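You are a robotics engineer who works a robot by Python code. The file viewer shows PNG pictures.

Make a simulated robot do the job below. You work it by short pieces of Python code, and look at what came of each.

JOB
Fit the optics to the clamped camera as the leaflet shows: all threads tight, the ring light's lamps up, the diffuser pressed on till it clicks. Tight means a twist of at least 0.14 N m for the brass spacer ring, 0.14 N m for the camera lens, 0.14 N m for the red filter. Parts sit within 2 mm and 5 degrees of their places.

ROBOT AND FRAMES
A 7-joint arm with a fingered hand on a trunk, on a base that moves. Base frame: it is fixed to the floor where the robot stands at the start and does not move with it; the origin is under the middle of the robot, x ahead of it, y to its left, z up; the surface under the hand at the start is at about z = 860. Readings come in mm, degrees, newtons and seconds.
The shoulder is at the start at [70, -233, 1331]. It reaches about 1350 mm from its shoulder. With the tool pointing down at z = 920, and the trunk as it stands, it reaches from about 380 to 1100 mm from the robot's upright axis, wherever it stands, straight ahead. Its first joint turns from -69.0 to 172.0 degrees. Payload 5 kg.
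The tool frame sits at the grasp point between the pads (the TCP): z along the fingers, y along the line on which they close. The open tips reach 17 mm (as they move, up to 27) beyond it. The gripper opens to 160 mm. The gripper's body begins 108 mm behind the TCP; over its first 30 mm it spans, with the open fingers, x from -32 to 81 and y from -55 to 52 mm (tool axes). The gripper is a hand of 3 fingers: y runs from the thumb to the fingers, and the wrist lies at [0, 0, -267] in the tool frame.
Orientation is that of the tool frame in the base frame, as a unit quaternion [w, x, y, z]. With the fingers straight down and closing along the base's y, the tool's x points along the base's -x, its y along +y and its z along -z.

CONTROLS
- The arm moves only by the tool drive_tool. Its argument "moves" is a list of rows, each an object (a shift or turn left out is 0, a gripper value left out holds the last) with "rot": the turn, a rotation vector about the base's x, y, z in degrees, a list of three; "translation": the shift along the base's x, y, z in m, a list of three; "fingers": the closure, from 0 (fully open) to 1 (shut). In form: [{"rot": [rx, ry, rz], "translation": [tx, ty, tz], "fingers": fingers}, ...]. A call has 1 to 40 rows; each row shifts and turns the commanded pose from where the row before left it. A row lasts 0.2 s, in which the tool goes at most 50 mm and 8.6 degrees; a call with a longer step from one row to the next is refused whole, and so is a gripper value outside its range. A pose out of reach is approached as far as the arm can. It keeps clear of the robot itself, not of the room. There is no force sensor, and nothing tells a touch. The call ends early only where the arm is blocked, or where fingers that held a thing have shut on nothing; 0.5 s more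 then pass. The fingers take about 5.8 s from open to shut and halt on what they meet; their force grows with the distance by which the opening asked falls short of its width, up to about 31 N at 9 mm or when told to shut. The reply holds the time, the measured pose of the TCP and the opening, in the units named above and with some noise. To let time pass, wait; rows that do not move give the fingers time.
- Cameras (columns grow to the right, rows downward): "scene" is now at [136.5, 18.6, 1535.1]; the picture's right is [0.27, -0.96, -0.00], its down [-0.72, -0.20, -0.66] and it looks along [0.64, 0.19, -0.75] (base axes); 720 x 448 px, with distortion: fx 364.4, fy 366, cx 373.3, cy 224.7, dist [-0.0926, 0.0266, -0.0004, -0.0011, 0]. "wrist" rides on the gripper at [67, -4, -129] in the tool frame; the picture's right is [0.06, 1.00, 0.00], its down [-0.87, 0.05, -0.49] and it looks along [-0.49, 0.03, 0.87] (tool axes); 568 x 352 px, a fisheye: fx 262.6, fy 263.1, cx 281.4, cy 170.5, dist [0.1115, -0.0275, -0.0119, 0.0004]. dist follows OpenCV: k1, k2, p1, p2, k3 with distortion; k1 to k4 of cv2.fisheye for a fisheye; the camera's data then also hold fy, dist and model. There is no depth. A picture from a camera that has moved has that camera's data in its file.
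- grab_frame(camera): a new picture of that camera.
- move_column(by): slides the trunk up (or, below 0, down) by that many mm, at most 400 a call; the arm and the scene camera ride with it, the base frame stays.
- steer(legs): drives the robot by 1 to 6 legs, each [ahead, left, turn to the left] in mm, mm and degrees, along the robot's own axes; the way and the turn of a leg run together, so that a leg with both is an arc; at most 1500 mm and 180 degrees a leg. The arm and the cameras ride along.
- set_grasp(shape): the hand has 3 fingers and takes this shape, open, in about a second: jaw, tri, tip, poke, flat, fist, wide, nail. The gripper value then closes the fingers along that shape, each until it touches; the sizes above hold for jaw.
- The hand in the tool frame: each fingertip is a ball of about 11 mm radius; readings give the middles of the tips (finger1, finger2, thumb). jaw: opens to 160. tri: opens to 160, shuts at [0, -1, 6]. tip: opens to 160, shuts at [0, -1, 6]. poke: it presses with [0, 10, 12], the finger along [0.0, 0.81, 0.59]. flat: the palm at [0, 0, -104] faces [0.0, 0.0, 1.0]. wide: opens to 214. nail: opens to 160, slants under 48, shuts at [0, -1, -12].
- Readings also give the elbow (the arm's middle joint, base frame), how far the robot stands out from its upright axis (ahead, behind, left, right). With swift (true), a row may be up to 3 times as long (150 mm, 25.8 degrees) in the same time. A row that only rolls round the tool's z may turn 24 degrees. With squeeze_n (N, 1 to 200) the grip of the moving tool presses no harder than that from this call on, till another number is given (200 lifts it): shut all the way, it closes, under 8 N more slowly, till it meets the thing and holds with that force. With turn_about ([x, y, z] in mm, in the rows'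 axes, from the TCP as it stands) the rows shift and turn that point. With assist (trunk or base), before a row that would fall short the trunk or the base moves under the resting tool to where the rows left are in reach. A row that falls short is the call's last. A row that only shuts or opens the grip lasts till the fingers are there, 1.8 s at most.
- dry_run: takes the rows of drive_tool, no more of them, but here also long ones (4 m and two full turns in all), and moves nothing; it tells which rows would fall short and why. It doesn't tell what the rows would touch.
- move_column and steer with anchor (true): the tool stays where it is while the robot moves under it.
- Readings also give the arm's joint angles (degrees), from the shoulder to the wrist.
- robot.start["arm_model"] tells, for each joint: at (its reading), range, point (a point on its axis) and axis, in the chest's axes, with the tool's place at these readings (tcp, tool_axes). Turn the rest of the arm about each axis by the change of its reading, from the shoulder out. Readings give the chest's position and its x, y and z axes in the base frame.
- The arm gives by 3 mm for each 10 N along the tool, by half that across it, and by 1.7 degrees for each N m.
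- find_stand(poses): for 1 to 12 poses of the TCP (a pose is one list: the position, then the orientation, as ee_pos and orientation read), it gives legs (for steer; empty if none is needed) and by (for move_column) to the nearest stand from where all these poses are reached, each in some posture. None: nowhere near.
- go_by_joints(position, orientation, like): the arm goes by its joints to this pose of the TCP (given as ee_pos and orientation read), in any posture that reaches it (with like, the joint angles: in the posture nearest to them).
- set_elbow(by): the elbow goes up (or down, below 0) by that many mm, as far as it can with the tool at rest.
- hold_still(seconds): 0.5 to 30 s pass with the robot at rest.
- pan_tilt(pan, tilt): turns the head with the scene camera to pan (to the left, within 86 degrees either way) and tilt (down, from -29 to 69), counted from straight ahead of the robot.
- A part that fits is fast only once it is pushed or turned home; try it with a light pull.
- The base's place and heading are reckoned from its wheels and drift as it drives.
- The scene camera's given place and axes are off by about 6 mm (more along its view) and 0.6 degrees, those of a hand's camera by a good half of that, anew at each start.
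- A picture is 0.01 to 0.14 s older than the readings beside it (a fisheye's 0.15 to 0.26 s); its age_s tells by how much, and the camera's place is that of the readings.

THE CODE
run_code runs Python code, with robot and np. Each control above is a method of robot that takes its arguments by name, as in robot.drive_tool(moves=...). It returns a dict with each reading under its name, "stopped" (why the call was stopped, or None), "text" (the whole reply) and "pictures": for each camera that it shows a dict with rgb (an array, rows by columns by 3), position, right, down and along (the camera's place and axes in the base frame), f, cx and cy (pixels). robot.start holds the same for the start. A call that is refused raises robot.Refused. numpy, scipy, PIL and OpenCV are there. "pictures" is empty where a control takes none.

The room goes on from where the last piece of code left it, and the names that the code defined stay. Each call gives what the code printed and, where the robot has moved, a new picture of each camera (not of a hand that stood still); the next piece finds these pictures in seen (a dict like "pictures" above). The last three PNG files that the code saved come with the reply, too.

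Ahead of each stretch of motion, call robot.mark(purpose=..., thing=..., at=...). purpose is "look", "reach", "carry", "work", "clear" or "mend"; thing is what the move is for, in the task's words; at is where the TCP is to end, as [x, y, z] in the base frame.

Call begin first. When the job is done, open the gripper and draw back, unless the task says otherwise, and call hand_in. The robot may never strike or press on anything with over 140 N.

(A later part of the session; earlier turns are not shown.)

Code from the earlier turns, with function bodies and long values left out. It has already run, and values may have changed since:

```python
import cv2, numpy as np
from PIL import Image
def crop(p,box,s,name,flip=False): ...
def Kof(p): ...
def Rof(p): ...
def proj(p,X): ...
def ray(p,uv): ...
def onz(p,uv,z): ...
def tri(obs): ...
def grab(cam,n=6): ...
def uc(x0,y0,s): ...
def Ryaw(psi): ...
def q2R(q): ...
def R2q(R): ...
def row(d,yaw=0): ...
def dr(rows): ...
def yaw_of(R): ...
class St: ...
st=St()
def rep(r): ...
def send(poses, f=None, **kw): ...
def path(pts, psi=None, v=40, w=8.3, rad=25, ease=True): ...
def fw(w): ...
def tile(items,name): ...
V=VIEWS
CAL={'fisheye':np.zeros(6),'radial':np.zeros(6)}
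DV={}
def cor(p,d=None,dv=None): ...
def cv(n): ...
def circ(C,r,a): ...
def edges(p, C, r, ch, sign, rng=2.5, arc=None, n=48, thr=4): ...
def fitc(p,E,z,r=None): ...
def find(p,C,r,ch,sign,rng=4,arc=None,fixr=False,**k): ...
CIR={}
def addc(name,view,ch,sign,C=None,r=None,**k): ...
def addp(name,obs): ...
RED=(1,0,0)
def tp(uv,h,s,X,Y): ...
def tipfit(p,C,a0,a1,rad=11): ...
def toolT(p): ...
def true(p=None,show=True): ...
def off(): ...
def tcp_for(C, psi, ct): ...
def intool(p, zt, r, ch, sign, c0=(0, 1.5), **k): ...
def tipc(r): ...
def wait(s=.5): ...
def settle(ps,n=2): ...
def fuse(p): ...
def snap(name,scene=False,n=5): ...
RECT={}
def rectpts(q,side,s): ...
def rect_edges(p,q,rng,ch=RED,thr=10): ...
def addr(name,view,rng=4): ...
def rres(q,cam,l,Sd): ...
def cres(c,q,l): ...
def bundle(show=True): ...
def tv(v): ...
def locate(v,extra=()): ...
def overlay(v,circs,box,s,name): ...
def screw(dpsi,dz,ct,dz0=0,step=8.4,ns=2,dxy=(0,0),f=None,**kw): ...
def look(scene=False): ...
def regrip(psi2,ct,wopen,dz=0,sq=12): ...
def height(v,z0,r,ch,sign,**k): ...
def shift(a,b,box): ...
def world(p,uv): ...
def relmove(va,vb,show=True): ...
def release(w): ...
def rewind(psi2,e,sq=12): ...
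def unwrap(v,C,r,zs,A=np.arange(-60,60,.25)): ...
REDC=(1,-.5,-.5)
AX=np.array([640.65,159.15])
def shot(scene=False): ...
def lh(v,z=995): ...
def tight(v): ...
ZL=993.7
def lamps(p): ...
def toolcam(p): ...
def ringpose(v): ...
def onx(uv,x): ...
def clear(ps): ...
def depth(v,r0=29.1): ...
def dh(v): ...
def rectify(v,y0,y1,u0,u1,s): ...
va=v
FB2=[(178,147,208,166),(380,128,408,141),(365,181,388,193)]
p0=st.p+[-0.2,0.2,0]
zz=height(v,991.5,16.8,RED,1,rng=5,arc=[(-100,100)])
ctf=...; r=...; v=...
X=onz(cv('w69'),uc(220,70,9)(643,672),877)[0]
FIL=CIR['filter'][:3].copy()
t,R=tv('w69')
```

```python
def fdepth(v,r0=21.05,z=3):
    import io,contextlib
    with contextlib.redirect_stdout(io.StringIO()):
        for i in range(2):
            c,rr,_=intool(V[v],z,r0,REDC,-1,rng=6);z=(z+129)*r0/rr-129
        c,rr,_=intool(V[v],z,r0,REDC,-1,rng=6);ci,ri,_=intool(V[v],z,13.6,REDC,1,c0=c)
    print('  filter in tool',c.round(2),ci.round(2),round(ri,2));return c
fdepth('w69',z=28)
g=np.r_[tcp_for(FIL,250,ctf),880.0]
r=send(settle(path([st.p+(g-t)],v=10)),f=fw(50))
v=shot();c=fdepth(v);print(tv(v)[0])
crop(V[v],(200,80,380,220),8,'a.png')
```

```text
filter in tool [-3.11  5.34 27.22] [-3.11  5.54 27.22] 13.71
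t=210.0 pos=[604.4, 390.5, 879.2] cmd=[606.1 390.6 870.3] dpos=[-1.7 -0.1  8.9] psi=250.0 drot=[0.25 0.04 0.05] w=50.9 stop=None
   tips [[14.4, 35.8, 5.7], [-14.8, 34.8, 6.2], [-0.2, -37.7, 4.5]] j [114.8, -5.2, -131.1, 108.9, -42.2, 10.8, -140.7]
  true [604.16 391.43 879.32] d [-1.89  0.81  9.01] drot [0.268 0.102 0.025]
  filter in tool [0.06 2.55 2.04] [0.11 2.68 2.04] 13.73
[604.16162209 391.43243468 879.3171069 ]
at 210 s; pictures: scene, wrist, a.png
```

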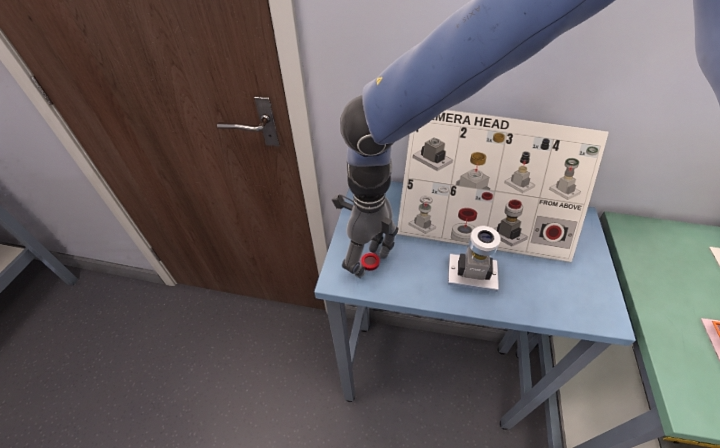

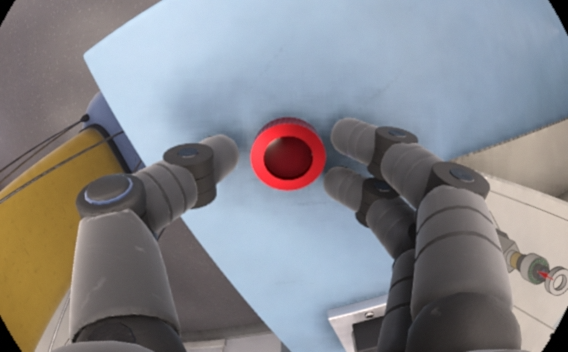

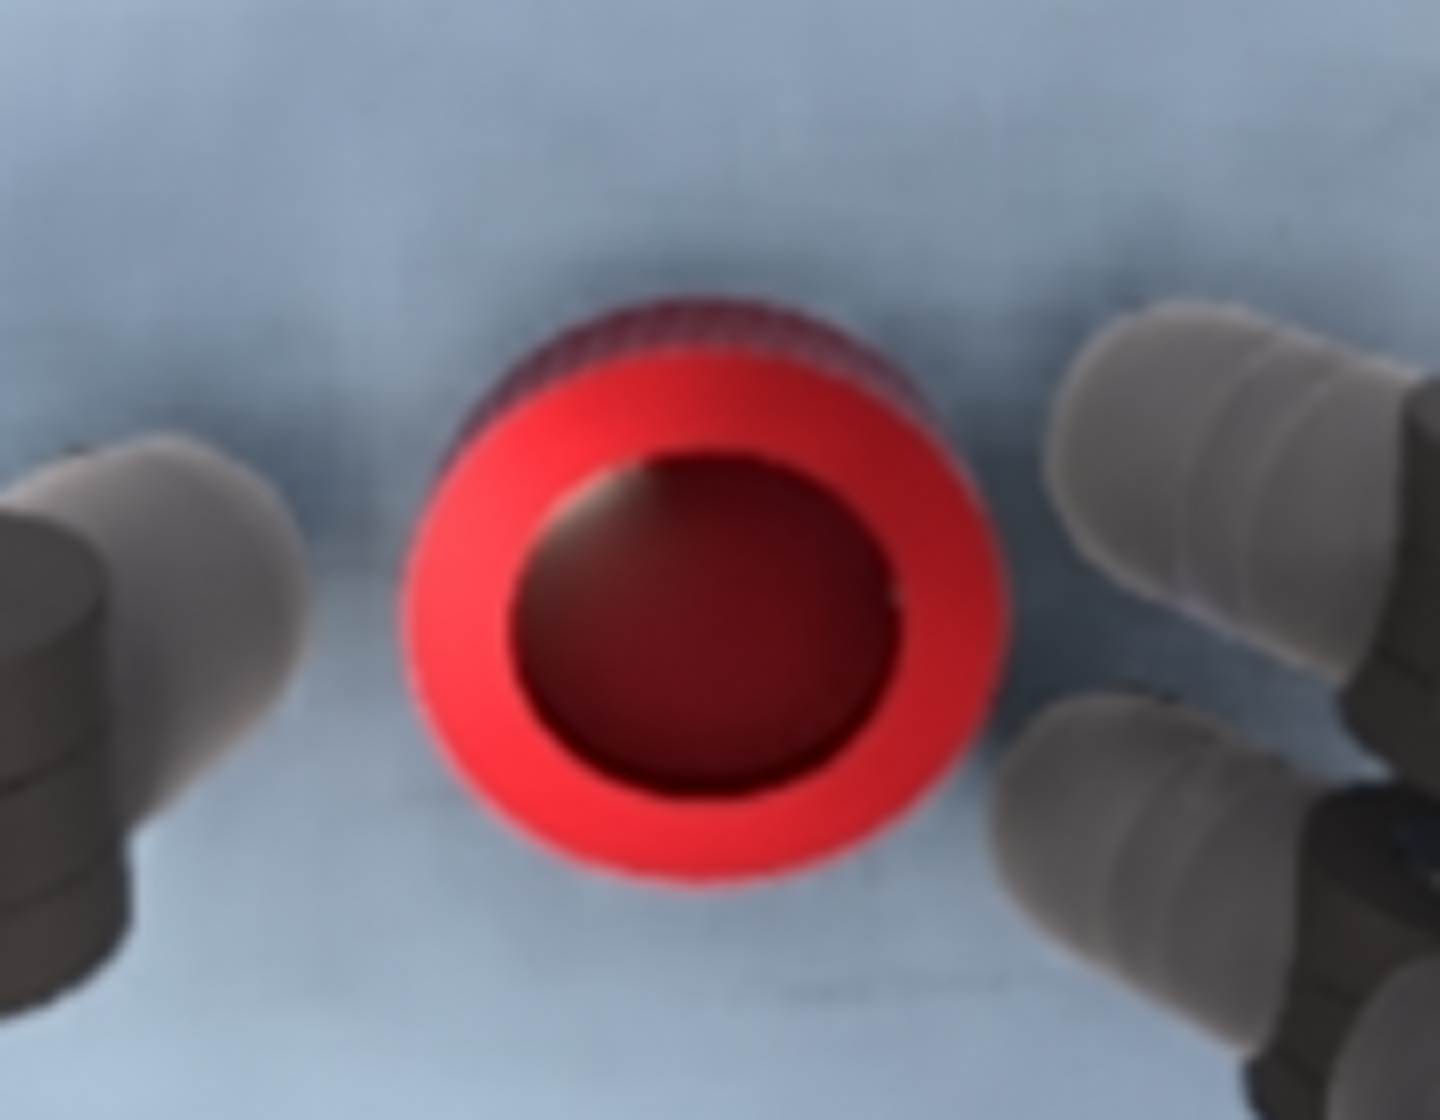

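```python
r=send([(st.p,st.psi,1.0),(st.p,st.psi)],squeeze_n=12)
v=shot();vg=v;c=fdepth(v);tipc(r)
if 26<r['gripper_width']<42:
    robot.mark(purpose='carry',thing='red filter',at=[639,160,1008])
    o=np.array([-0.6,-0.5,9.8])
    h=np.r_[tcp_for(AX,250,c),ZL+16.3+6]-o
    up=[(st.p+[0,0,z],250) for z in (5,15)];sp=st.p.copy();st.p=up[-1][0]
    ps=path([(612,350,990),h+[-5,75,20],h+[0,0,18],h],v=30,rad=45);st.p=sp
    r=send(settle(up+ps,3))
    v=look();t,R=tv(v);c=fdepth(v);X=t+R@c;print(X)
    print(find(cv(v),np.r_[AX,991.6],29.1,RED,-1,arc=[(-60,60)],fixr=True,n=90,rng=2)[1:])
    overlay(v,[(X,21.05),(np.r_[AX,991.6],29.1),(np.r_[AX,ZL],16)],(190,70,390,230),7,'a.png')
```

```text
t=211.8 pos=[604.4, 390.5, 879.2] cmd=[606.1 390.6 870.3] dpos=[-1.7 -0.1  8.9] psi=250.0 drot=[0.25 0.04 0.05] w=33.3 stop=None
   tips [[14.2, 25.7, 5.6], [-14.8, 26.5, 6.1], [0.1, -27.2, 4.2]] j [114.8, -5.2, -131.1, 108.9, -42.2, 10.8, -140.7]
  true [604.16 391.43 879.32] d [-1.89  0.8   9.02] drot [0.261 0.102 0.023]
  filter in tool [-0.21  2.04  1.62] [-0.1   2.22  1.62] 13.76
  tips centre [-0.97  1.96 18.17]
t=215.4 pos=[640.0, 162.6, 1016.5] cmd=[ 639.4  160.5 1006.2] dpos=[ 0.6  2.1 10.3] psi=250.0 drot=[-0.13  0.19  0.21] w=33.7 stop=None
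   tips [[14.2, 25.7, 5.6], [-14.8, 26.5, 6.1], [0.1, -27.2, 4.2]] j [125.8, 21.0, -131.2, 120.9, -51.4, 15.9, -157.2]
  true [ 638.7   162.36 1017.07] d [-0.7   1.82 10.87] drot [-0.128  0.274  0.177]
  loc w72 [11 14  7  0] [ 639.04  162.72 1017.34] off [-0.36  2.18 11.14] drot [-0.12  0.26  0.16] sd [0.28 0.33 0.44]
  filter in tool [-1.09  1.89  3.57] [-0.93  2.1   3.57] 14.0
[ 640.44092     161.04847636 1013.76537408]
(array([641.54752918, 160.60549331, 991.6       ]), 29.1, np.float64(0.1598433767300378))
at 215 s; pictures: scene, wrist, a.png
```

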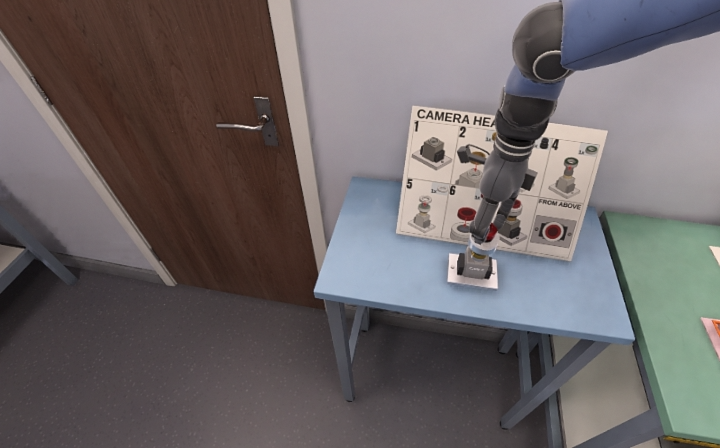

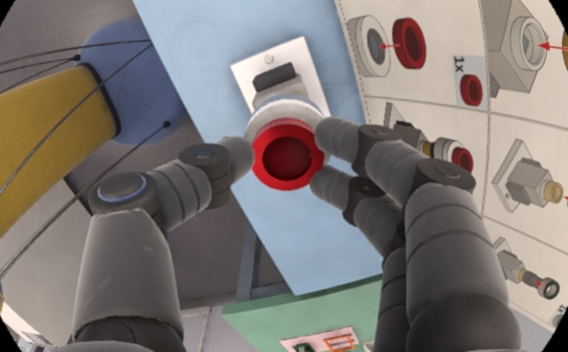

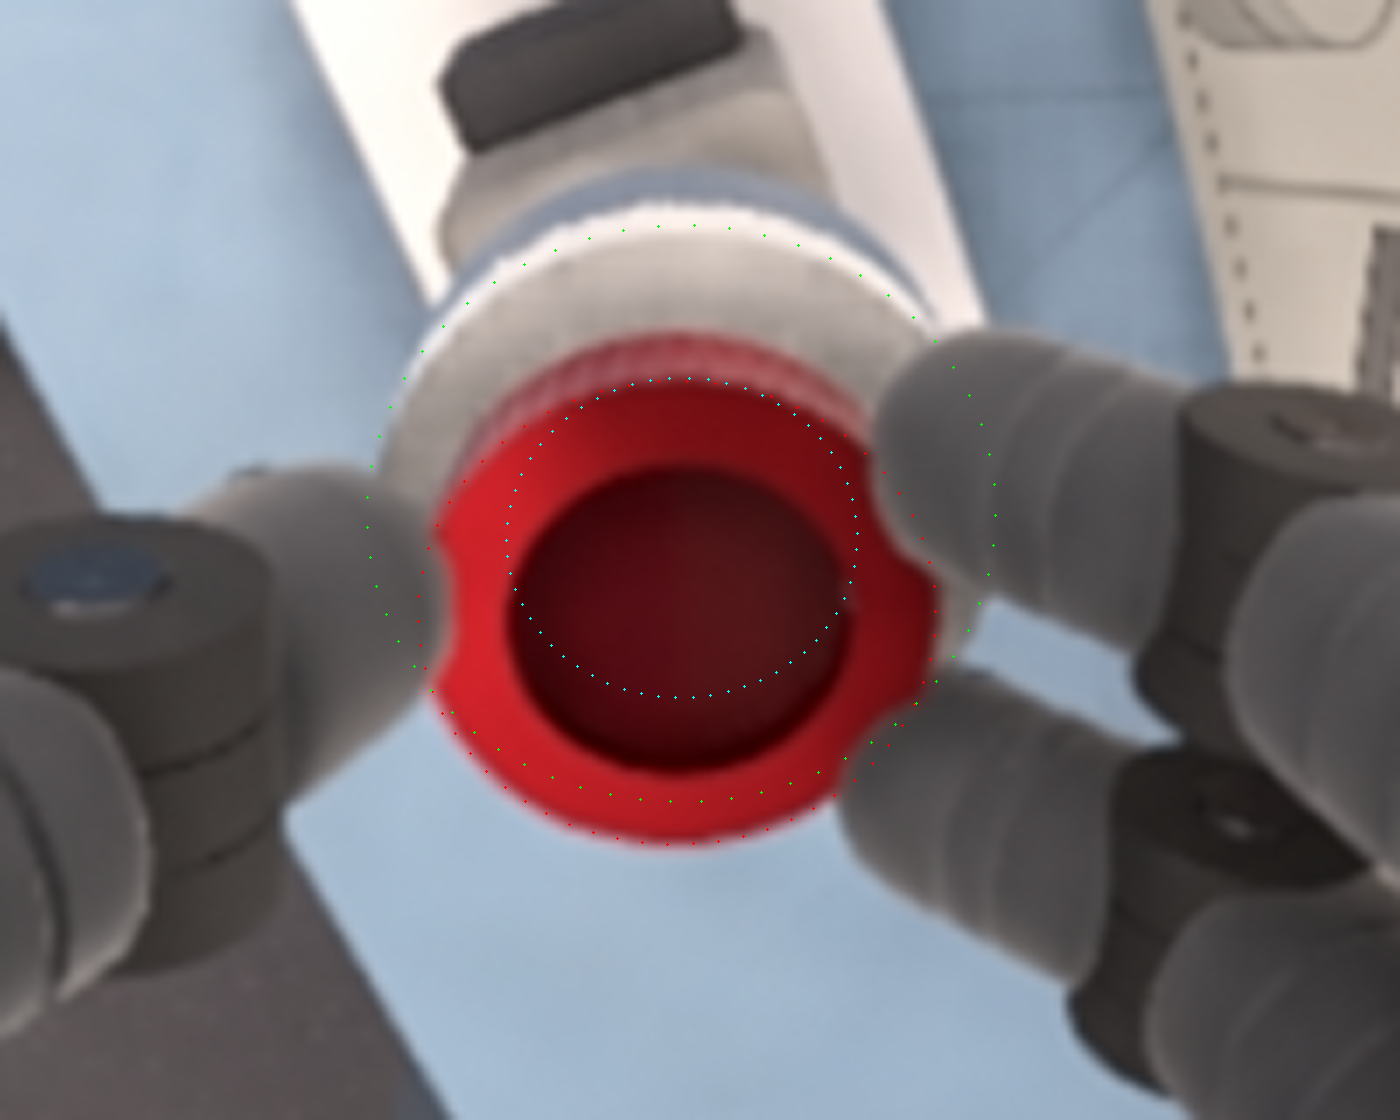

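```python
def fpos(v,z=1.7):
    c,_,_=intool(V[v],z,13.75,(1,0,0),1,c0=(0,2.2));t,R=tv(v);X=t+R@c;print('  filter top centre',X.round(2));return X
fpos(vg);X=fpos(v);TG=np.array([640.6,159.1])
d=(TG-X[:2])*.8;p0=st.p+np.r_[d,0]
r=send(settle([(st.p+np.r_[d*.6,-1.5],250),(p0-[0,0,4],250),(p0-[0,0,6],250)]))
v=look();X=fpos(v)
overlay(v,[(X,21.05),(np.r_[AX,991.6],29.1)],(190,70,390,230),7,'a.png')
```

```text
in tool [-0.22  2.23  1.7 ] r 13.77 48 0.06
  filter top centre [606.18 390.46 877.61]
  in tool [-0.03  1.99  1.7 ] r 13.82 48 0.06
  filter top centre [ 640.9   162.02 1015.63]
t=216.6 pos=[640.0, 158.9, 1010.4] cmd=[ 639.2  158.2 1000.2] dpos=[ 0.8  0.7 10.2] psi=250.0 drot=[-0.13  0.19  0.21] w=33.2 stop=None
   tips [[14.2, 25.7, 5.6], [-14.7, 25.6, 6.3], [0.5, -28.1, 4.7]] j [125.2, 21.2, -131.6, 120.9, -51.3, 15.2, -157.6]
  true [ 640.18  159.44 1010.63] d [ 1.02  1.24 10.43] drot [-0.104  0.142  0.143]
  loc w73 [11 14  7  0] [ 639.17  159.57 1010.66] off [ 0.01  1.36 10.46] drot [-0.1   0.18  0.12] sd [0.32 0.31 0.4 ]
  in tool [0.18 1.61 1.7 ] r 13.76 48 0.05
  filter top centre [ 640.75  159.19 1008.95]
at 217 s; pictures: scene, wrist, a.png
```

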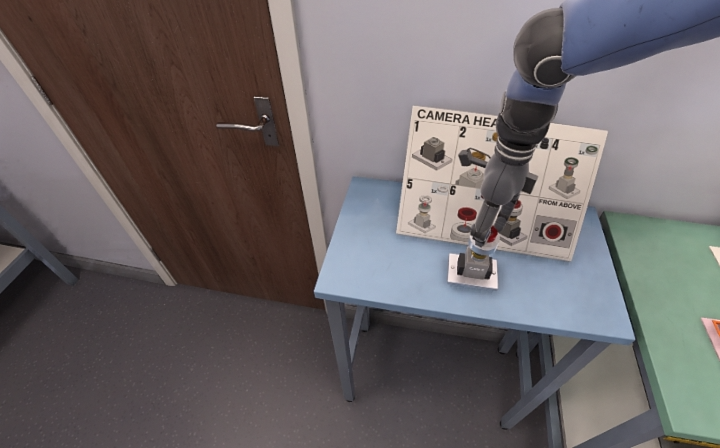

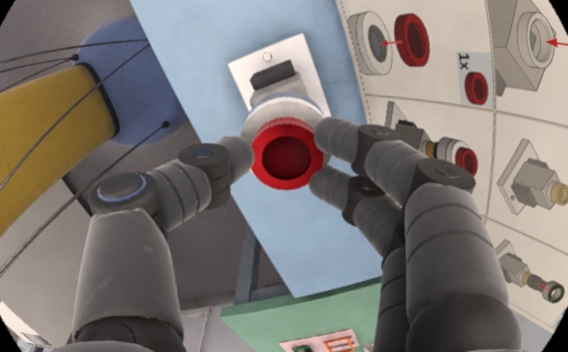

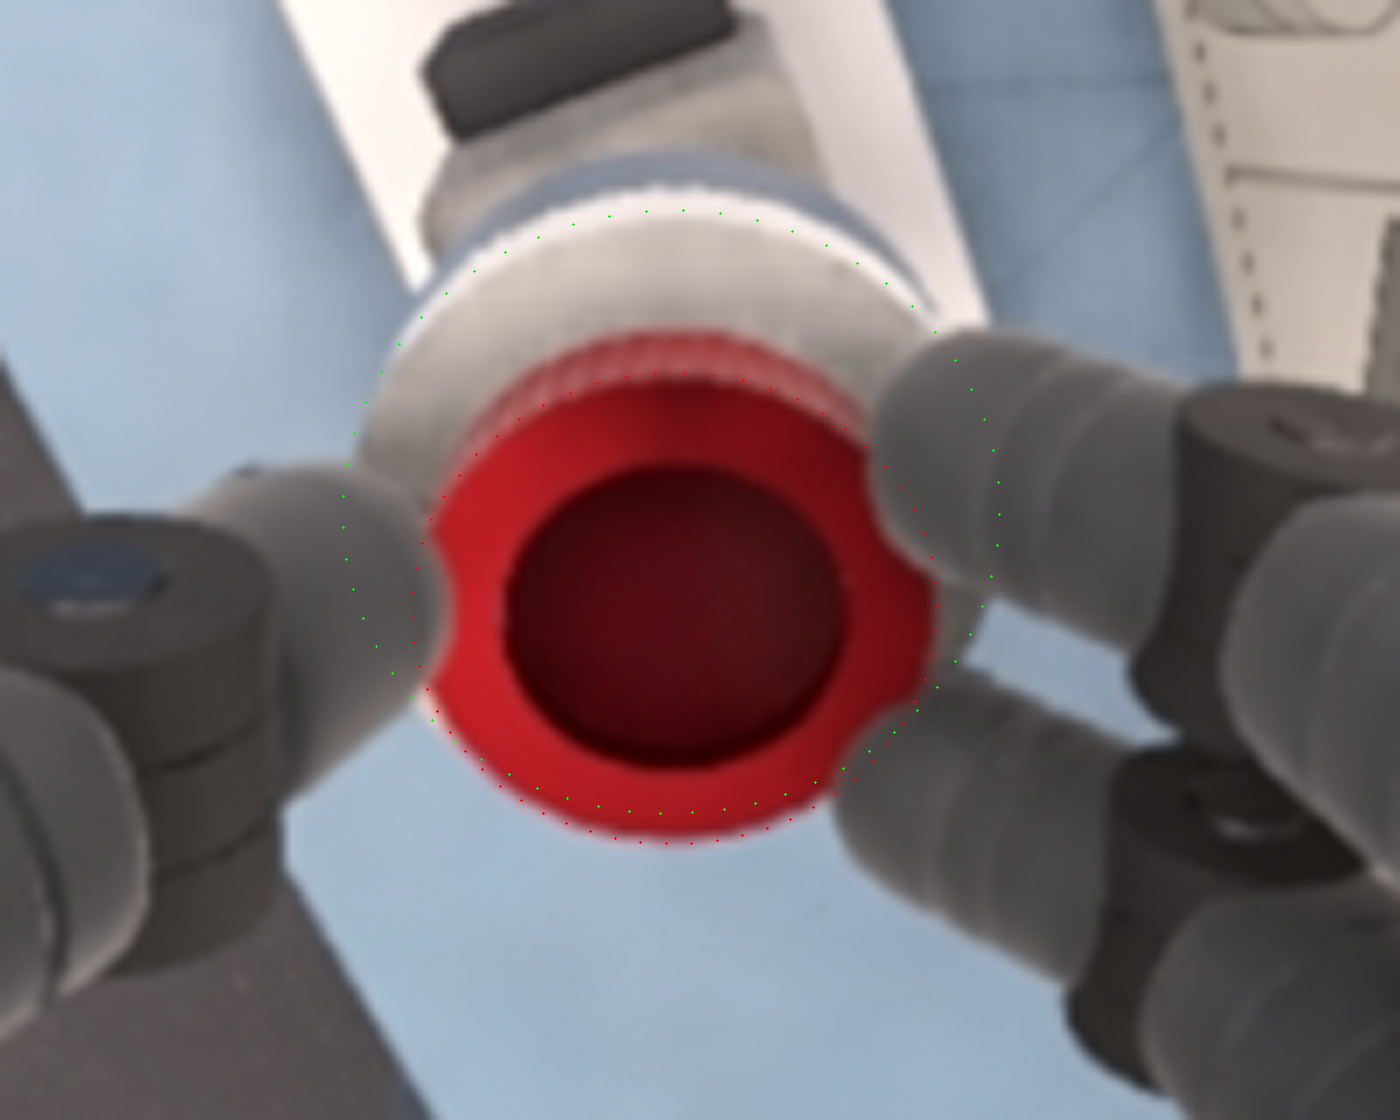

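```python
import inspect
p0=st.p.copy()
send(settle([(p0-[0,0,z],250) for z in (1.2,2.2,3.0,3.7)]))
v=look();fpos(v);tight(v)
print(height(v,1005,13.75,RED,1))
```

```text
t=217.9 pos=[640.5, 159.8, 1007.6] cmd=[639.2 158.2 996.5] dpos=[ 1.3  1.6 11.1] psi=250.0 drot=[-0.07  0.09  0.21] w=34.0 stop=None
   tips [[14.2, 25.7, 5.6], [-14.7, 25.6, 6.3], [0.3, -28.1, 3.6]] j [125.1, 21.2, -131.6, 120.9, -51.3, 15.1, -157.5]
  true [ 639.75  159.91 1008.4 ] d [ 0.59  1.7  11.9 ] drot [-0.097  0.242  0.106]
  loc w74 [11 14  7  0] [ 639.36  159.61 1009.2 ] off [ 0.2  1.4 12.7] drot [-0.11  0.26  0.09] sd [0.28 0.35 0.44]
  in tool [-0.27  1.71  1.7 ] r 13.87 48 0.05
  filter top centre [ 640.87  158.76 1007.49]
  axis in tool [0.03 1.39] finger skew -0.1 lag 0.09
w74 psi 250 tcp z 1009.2 top z, r [1008.12   13.8 ] free [ 640.55  157.52 1005.  ] 48
1008.1221746395647
at 218 s; pictures: scene, wrist
```

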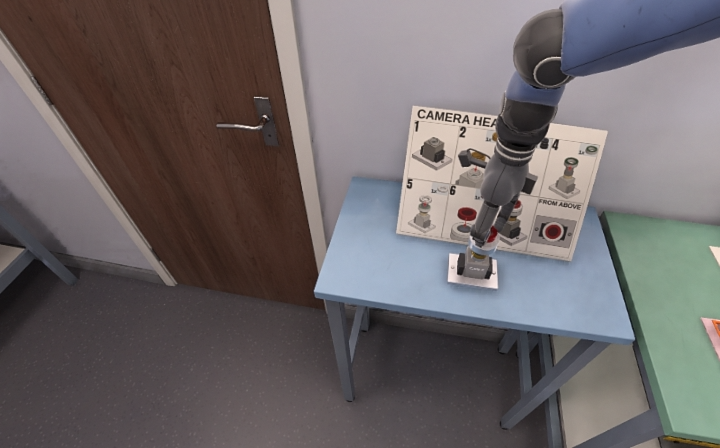

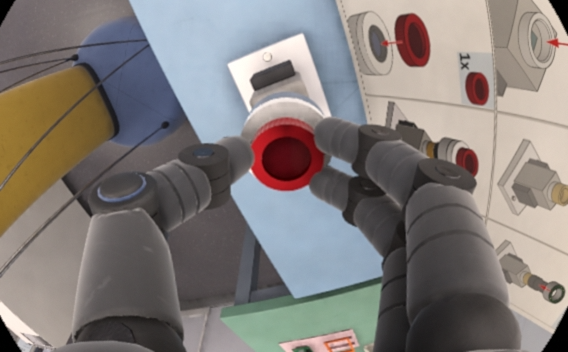

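```python
v=look(True);fpos(v);tight(v)
print(list(V.keys())[-8:])
```

```text
true [ 639.75  159.91 1008.4 ] d [ 0.59  1.7  11.9 ] drot [-0.097  0.242  0.106]
  loc w75 [11 14  7  0] [ 639.38  159.57 1009.09] off [ 0.22  1.37 12.59] drot [-0.11  0.26  0.09] sd [0.28 0.34 0.42]
  in tool [-0.27  1.72  1.7 ] r 13.87 48 0.06
  filter top centre [ 640.89  158.73 1007.39]
  axis in tool [0.05 1.36] finger skew -0.1 lag 0.09
['w69_s', 'w70', 'w71', 'w72', 'w73', 'w74', 'w75', 'w75_s']
at 218 s; pictures: none, as the robot has not moved
```

```python
overlay('w75',[(np.r_[AX,1007.5],21.05),(np.r_[AX,997.5],21.05),(np.r_[AX,991.6],27)],(225,80,345,205),7,'a.png')
crop(V['w75'],(225,80,345,205),7,'b.png')
crop(V['w75_s'],(450,205,520,290),10,'c.png')
```

```text
at 218 s; pictures: a.png, b.png, c.png
```

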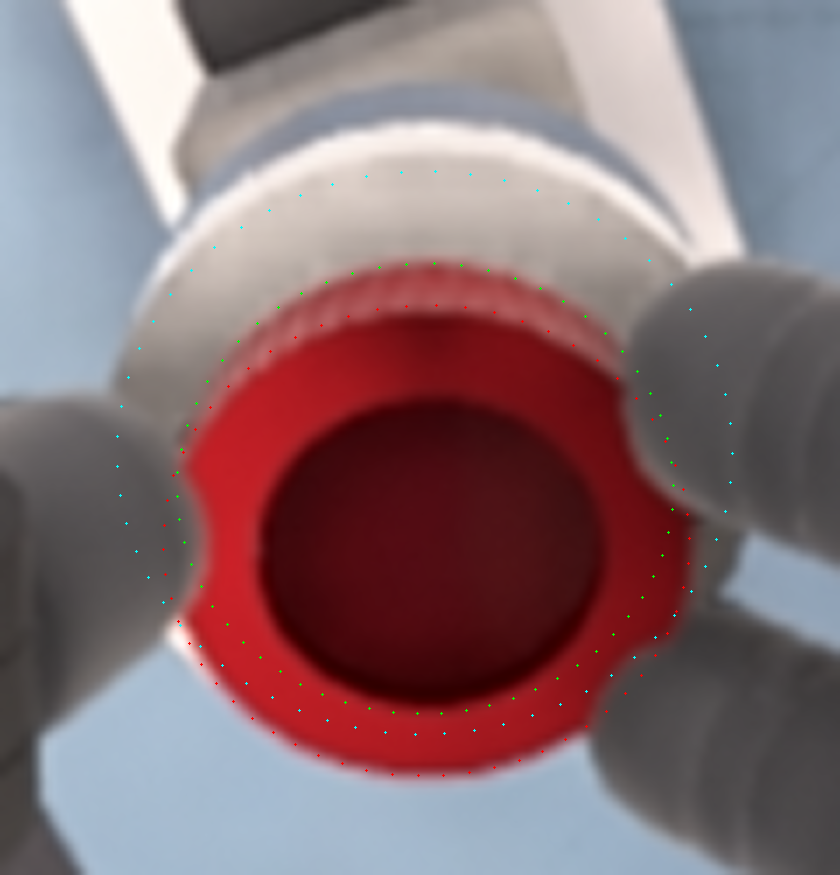

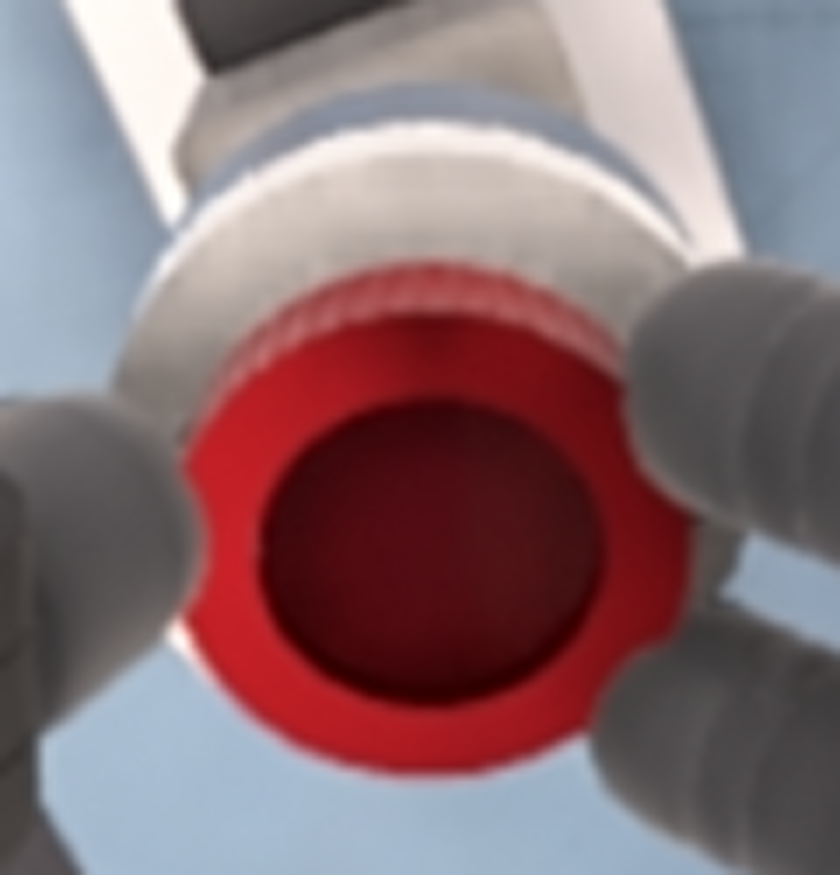

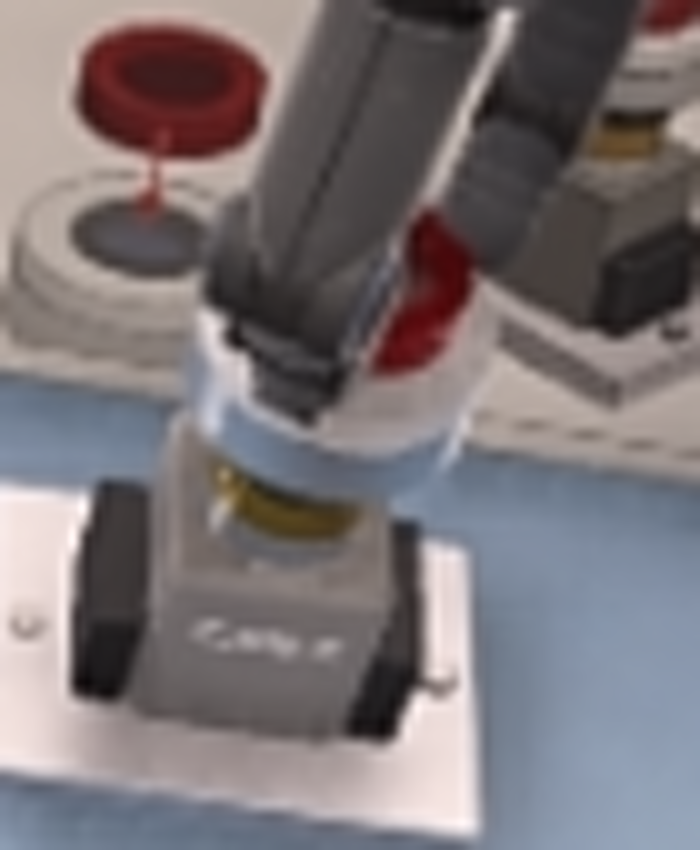

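```python
robot.mark(purpose='work',thing='red filter',at=[641,159,1007])
ctf=np.array([0.1,1.9,0])
screw(-160,-0.3,ctf,dz0=0,step=8.5)
v=look();fpos(v);tight(v);height(v,1006,13.75,RED,1)
```

```text
t=222.2 pos=[643.3, 159.0, 1008.9] cmd=[642.9 157.8 996.2] dpos=[ 0.4  1.2 12.7] psi=90.0 drot=[-0.   -0.    0.32] w=34.9 stop=None
   tips [[16.0, 25.3, 4.2], [-14.7, 25.6, 6.3], [0.3, -28.1, 3.6]] j [114.6, 27.6, -117.0, 119.7, -66.6, 11.4, -1.1]
  true [ 642.65  158.87 1009.11] d [-0.23  1.12 12.91] drot [-0.06  -0.008  0.365]
  loc w76 [10  0  9 14] [ 642.43  158.83 1008.62] off [-0.45  1.08 12.42] drot [-0.07 -0.    0.42] sd [0.29 0.32 0.42]
  in tool [-0.84  1.8   1.7 ] r 13.9 48 0.05
  filter top centre [ 640.63  159.65 1006.92]
  axis in tool [-0.34  1.78] finger skew 0.3 lag 0.42
w76 psi 90 tcp z 1008.62 top z, r [1007.9    13.79] free [ 640.58  160.12 1006.  ] 48
at 222 s; pictures: scene, wrist
```

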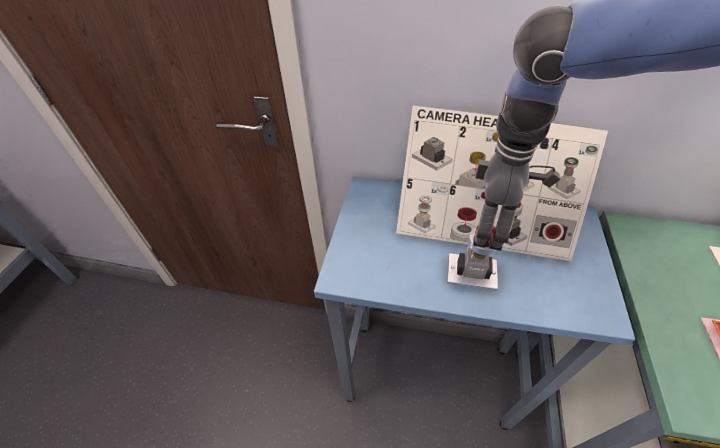

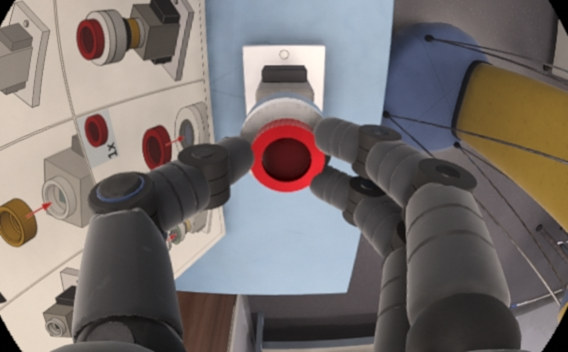

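```python
screw(-160,-0.3,ctf,dz0=0,step=8.5)
v=look();fpos(v);tight(v);height(v,1006,13.75,RED,1)
```

```text
t=226.5 pos=[638.6, 157.8, 1008.0] cmd=[639.2 156.9 995.9] dpos=[-0.6  0.9 12.1] psi=-70.0 drot=[0.23 0.12 0.36] w=34.8 stop=None
   tips [[14.8, 26.9, 6.1], [-14.9, 26.7, 5.8], [-0.2, -26.7, 3.9]] j [109.7, 29.7, -110.3, 120.0, -72.6, 9.5, 158.3]
  true [ 638.46  157.99 1008.22] d [-0.77  1.09 12.32] drot [0.119 0.085 0.231]
  loc w77 [ 6 14 14  0] [ 638.17  158.08 1008.17] off [-1.06  1.17 12.27] drot [0.12 0.1  0.24] sd [0.27 0.32 0.4 ]
  in tool [-0.4  2.7  1.7] r 13.9 48 0.06
  filter top centre [ 640.84  158.64 1006.46]
  axis in tool [0.13 2.7 ] finger skew -0.2 lag 0.24
w77 psi -70 tcp z 1008.17 top z, r [1007.52   13.78] free [ 640.95  158.43 1006.  ] 48
at 227 s; pictures: scene, wrist
```

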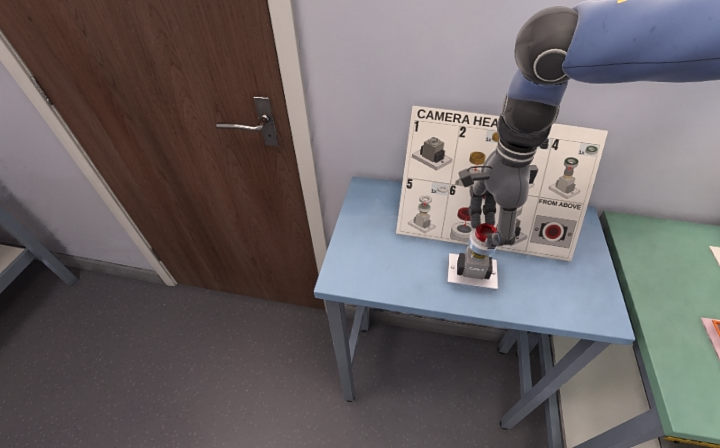

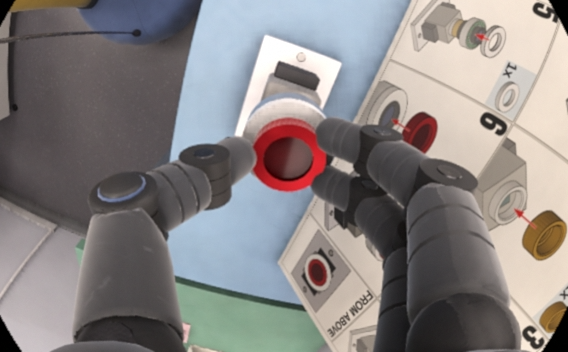

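```python
def regrip2(psi2,ct,wopen,dz=0,sq=12,dxy=(0,0)):
    p1=st.p+[0,0,dz];c=p1+Ryaw(st.psi).apply([ct[0],ct[1],0]);n=int(np.ceil(abs(psi2-st.psi)/23.5))
    ps=[(p1,st.psi),(p1,st.psi,fw(wopen))]+[(p1,st.psi+(psi2-st.psi)*i/n) for i in range(1,n+1)]
    e=c-Ryaw(psi2).apply([ct[0],ct[1],0])+[dxy[0],dxy[1],0]
    ps+=[(e,psi2),(e,psi2,1.0),(e,psi2)]
    return send(ps,squeeze_n=sq)
regrip2(250,ctf,50,dz=1.7)
v=look();fpos(v);tight(v);height(v,1006,13.75,RED,1)
```

```text
t=236.5 pos=[639.6, 157.8, 1007.9] cmd=[639.2 158.2 997.6] dpos=[ 0.4 -0.4 10.3] psi=250.0 drot=[-0.03 -0.16  0.37] w=35.3 stop=None
   tips [[14.7, 30.0, 5.9], [-14.9, 29.0, 5.7], [-0.3, -28.2, 4.9]] j [125.6, 20.8, -132.5, 121.2, -50.1, 14.7, -157.4]
  true [ 638.88  158.01 1007.8 ] d [-0.28 -0.19 10.2 ] drot [-0.02  -0.04   0.299]
  loc w78 [12 14  7  0] [ 638.6   158.79 1007.4 ] off [-0.56  0.58  9.8 ] drot [ 0.01 -0.03  0.29] sd [0.28 0.34 0.39]
  in tool [-0.11  2.18  1.7 ] r 14.06 48 0.06
  filter top centre [ 640.62  157.95 1005.7 ]
  axis in tool [1.03 1.8 ] finger skew -1.0 lag 0.29
w78 psi 250 tcp z 1007.4 top z, r [1008.01   13.79] free [ 640.65  158.09 1006.  ] 48
at 237 s; pictures: scene, wrist
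```

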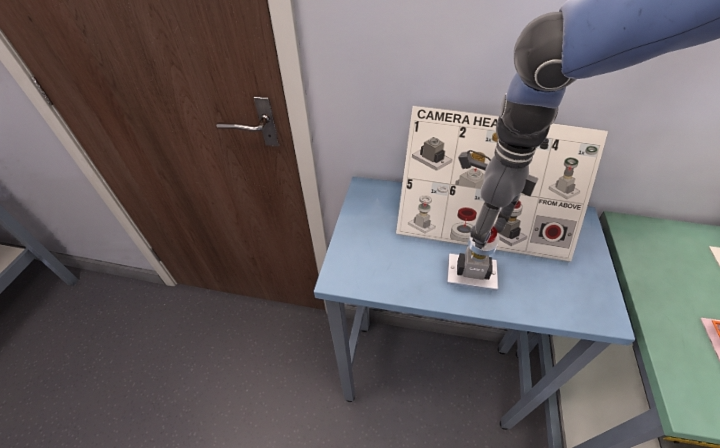

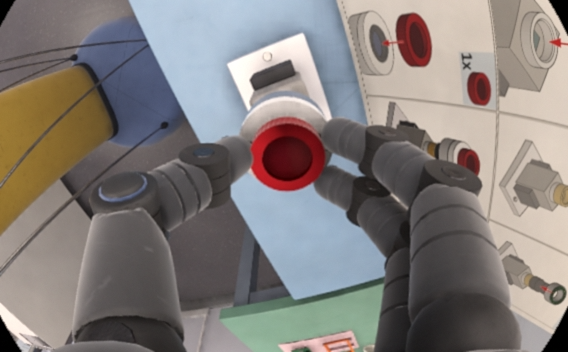

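```python
v=look(True);fpos(v);tight(v);height(v,1006,13.75,RED,1);print(V[v]['read']['fingertips'],V[v]['read'].keys())
ims=[]
for w in ['w75','w76','w77',v]:
    ims.append(cv2.resize(V[w]['rgb'][80:215,220:355],None,fx=4,fy=4,interpolation=cv2.INTER_CUBIC))
Image.fromarray(np.vstack([np.hstack(ims[:2]),np.hstack(ims[2:])]).astype(np.uint8)).save('a.png')
crop(V[v+'_s'],(450,205,520,290),10,'c.png')
```

```text
true [ 638.86  157.99 1007.85] d [-0.3  -0.22 10.25] drot [0.004 0.02  0.295]
  loc w79 [12 14  7  0] [ 638.62  158.83 1007.78] off [-0.54  0.62 10.18] drot [0.04 0.03 0.28] sd [0.28 0.34 0.4 ]
  in tool [-0.04  2.13  1.7 ] r 14.04 48 0.06
  filter top centre [ 640.61  158.07 1006.08]
  axis in tool [0.99 1.81] finger skew -1.0 lag 0.28
w79 psi 250 tcp z 1007.78 top z, r [1008.15   13.81] free [ 640.61  158.03 1006.  ] 48
[[14.7, 30.0, 5.9], [-14.9, 29.0, 5.7], [-0.3, -28.2, 4.9]] dict_keys(['stopped', 'text', 'time_s', 'ee_pos', 'orientation', 'gripper_width', 'shape', 'fingertips', 'joint angles', 'elbow', "joints allow a turn about the tool's z of", 'trunk travel left (down, up)', 'robot x, y, heading', 'stands out', 'chest position', 'chest axes', 'head pan, tilt'])
at 240 s; pictures: a.png, c.png
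```

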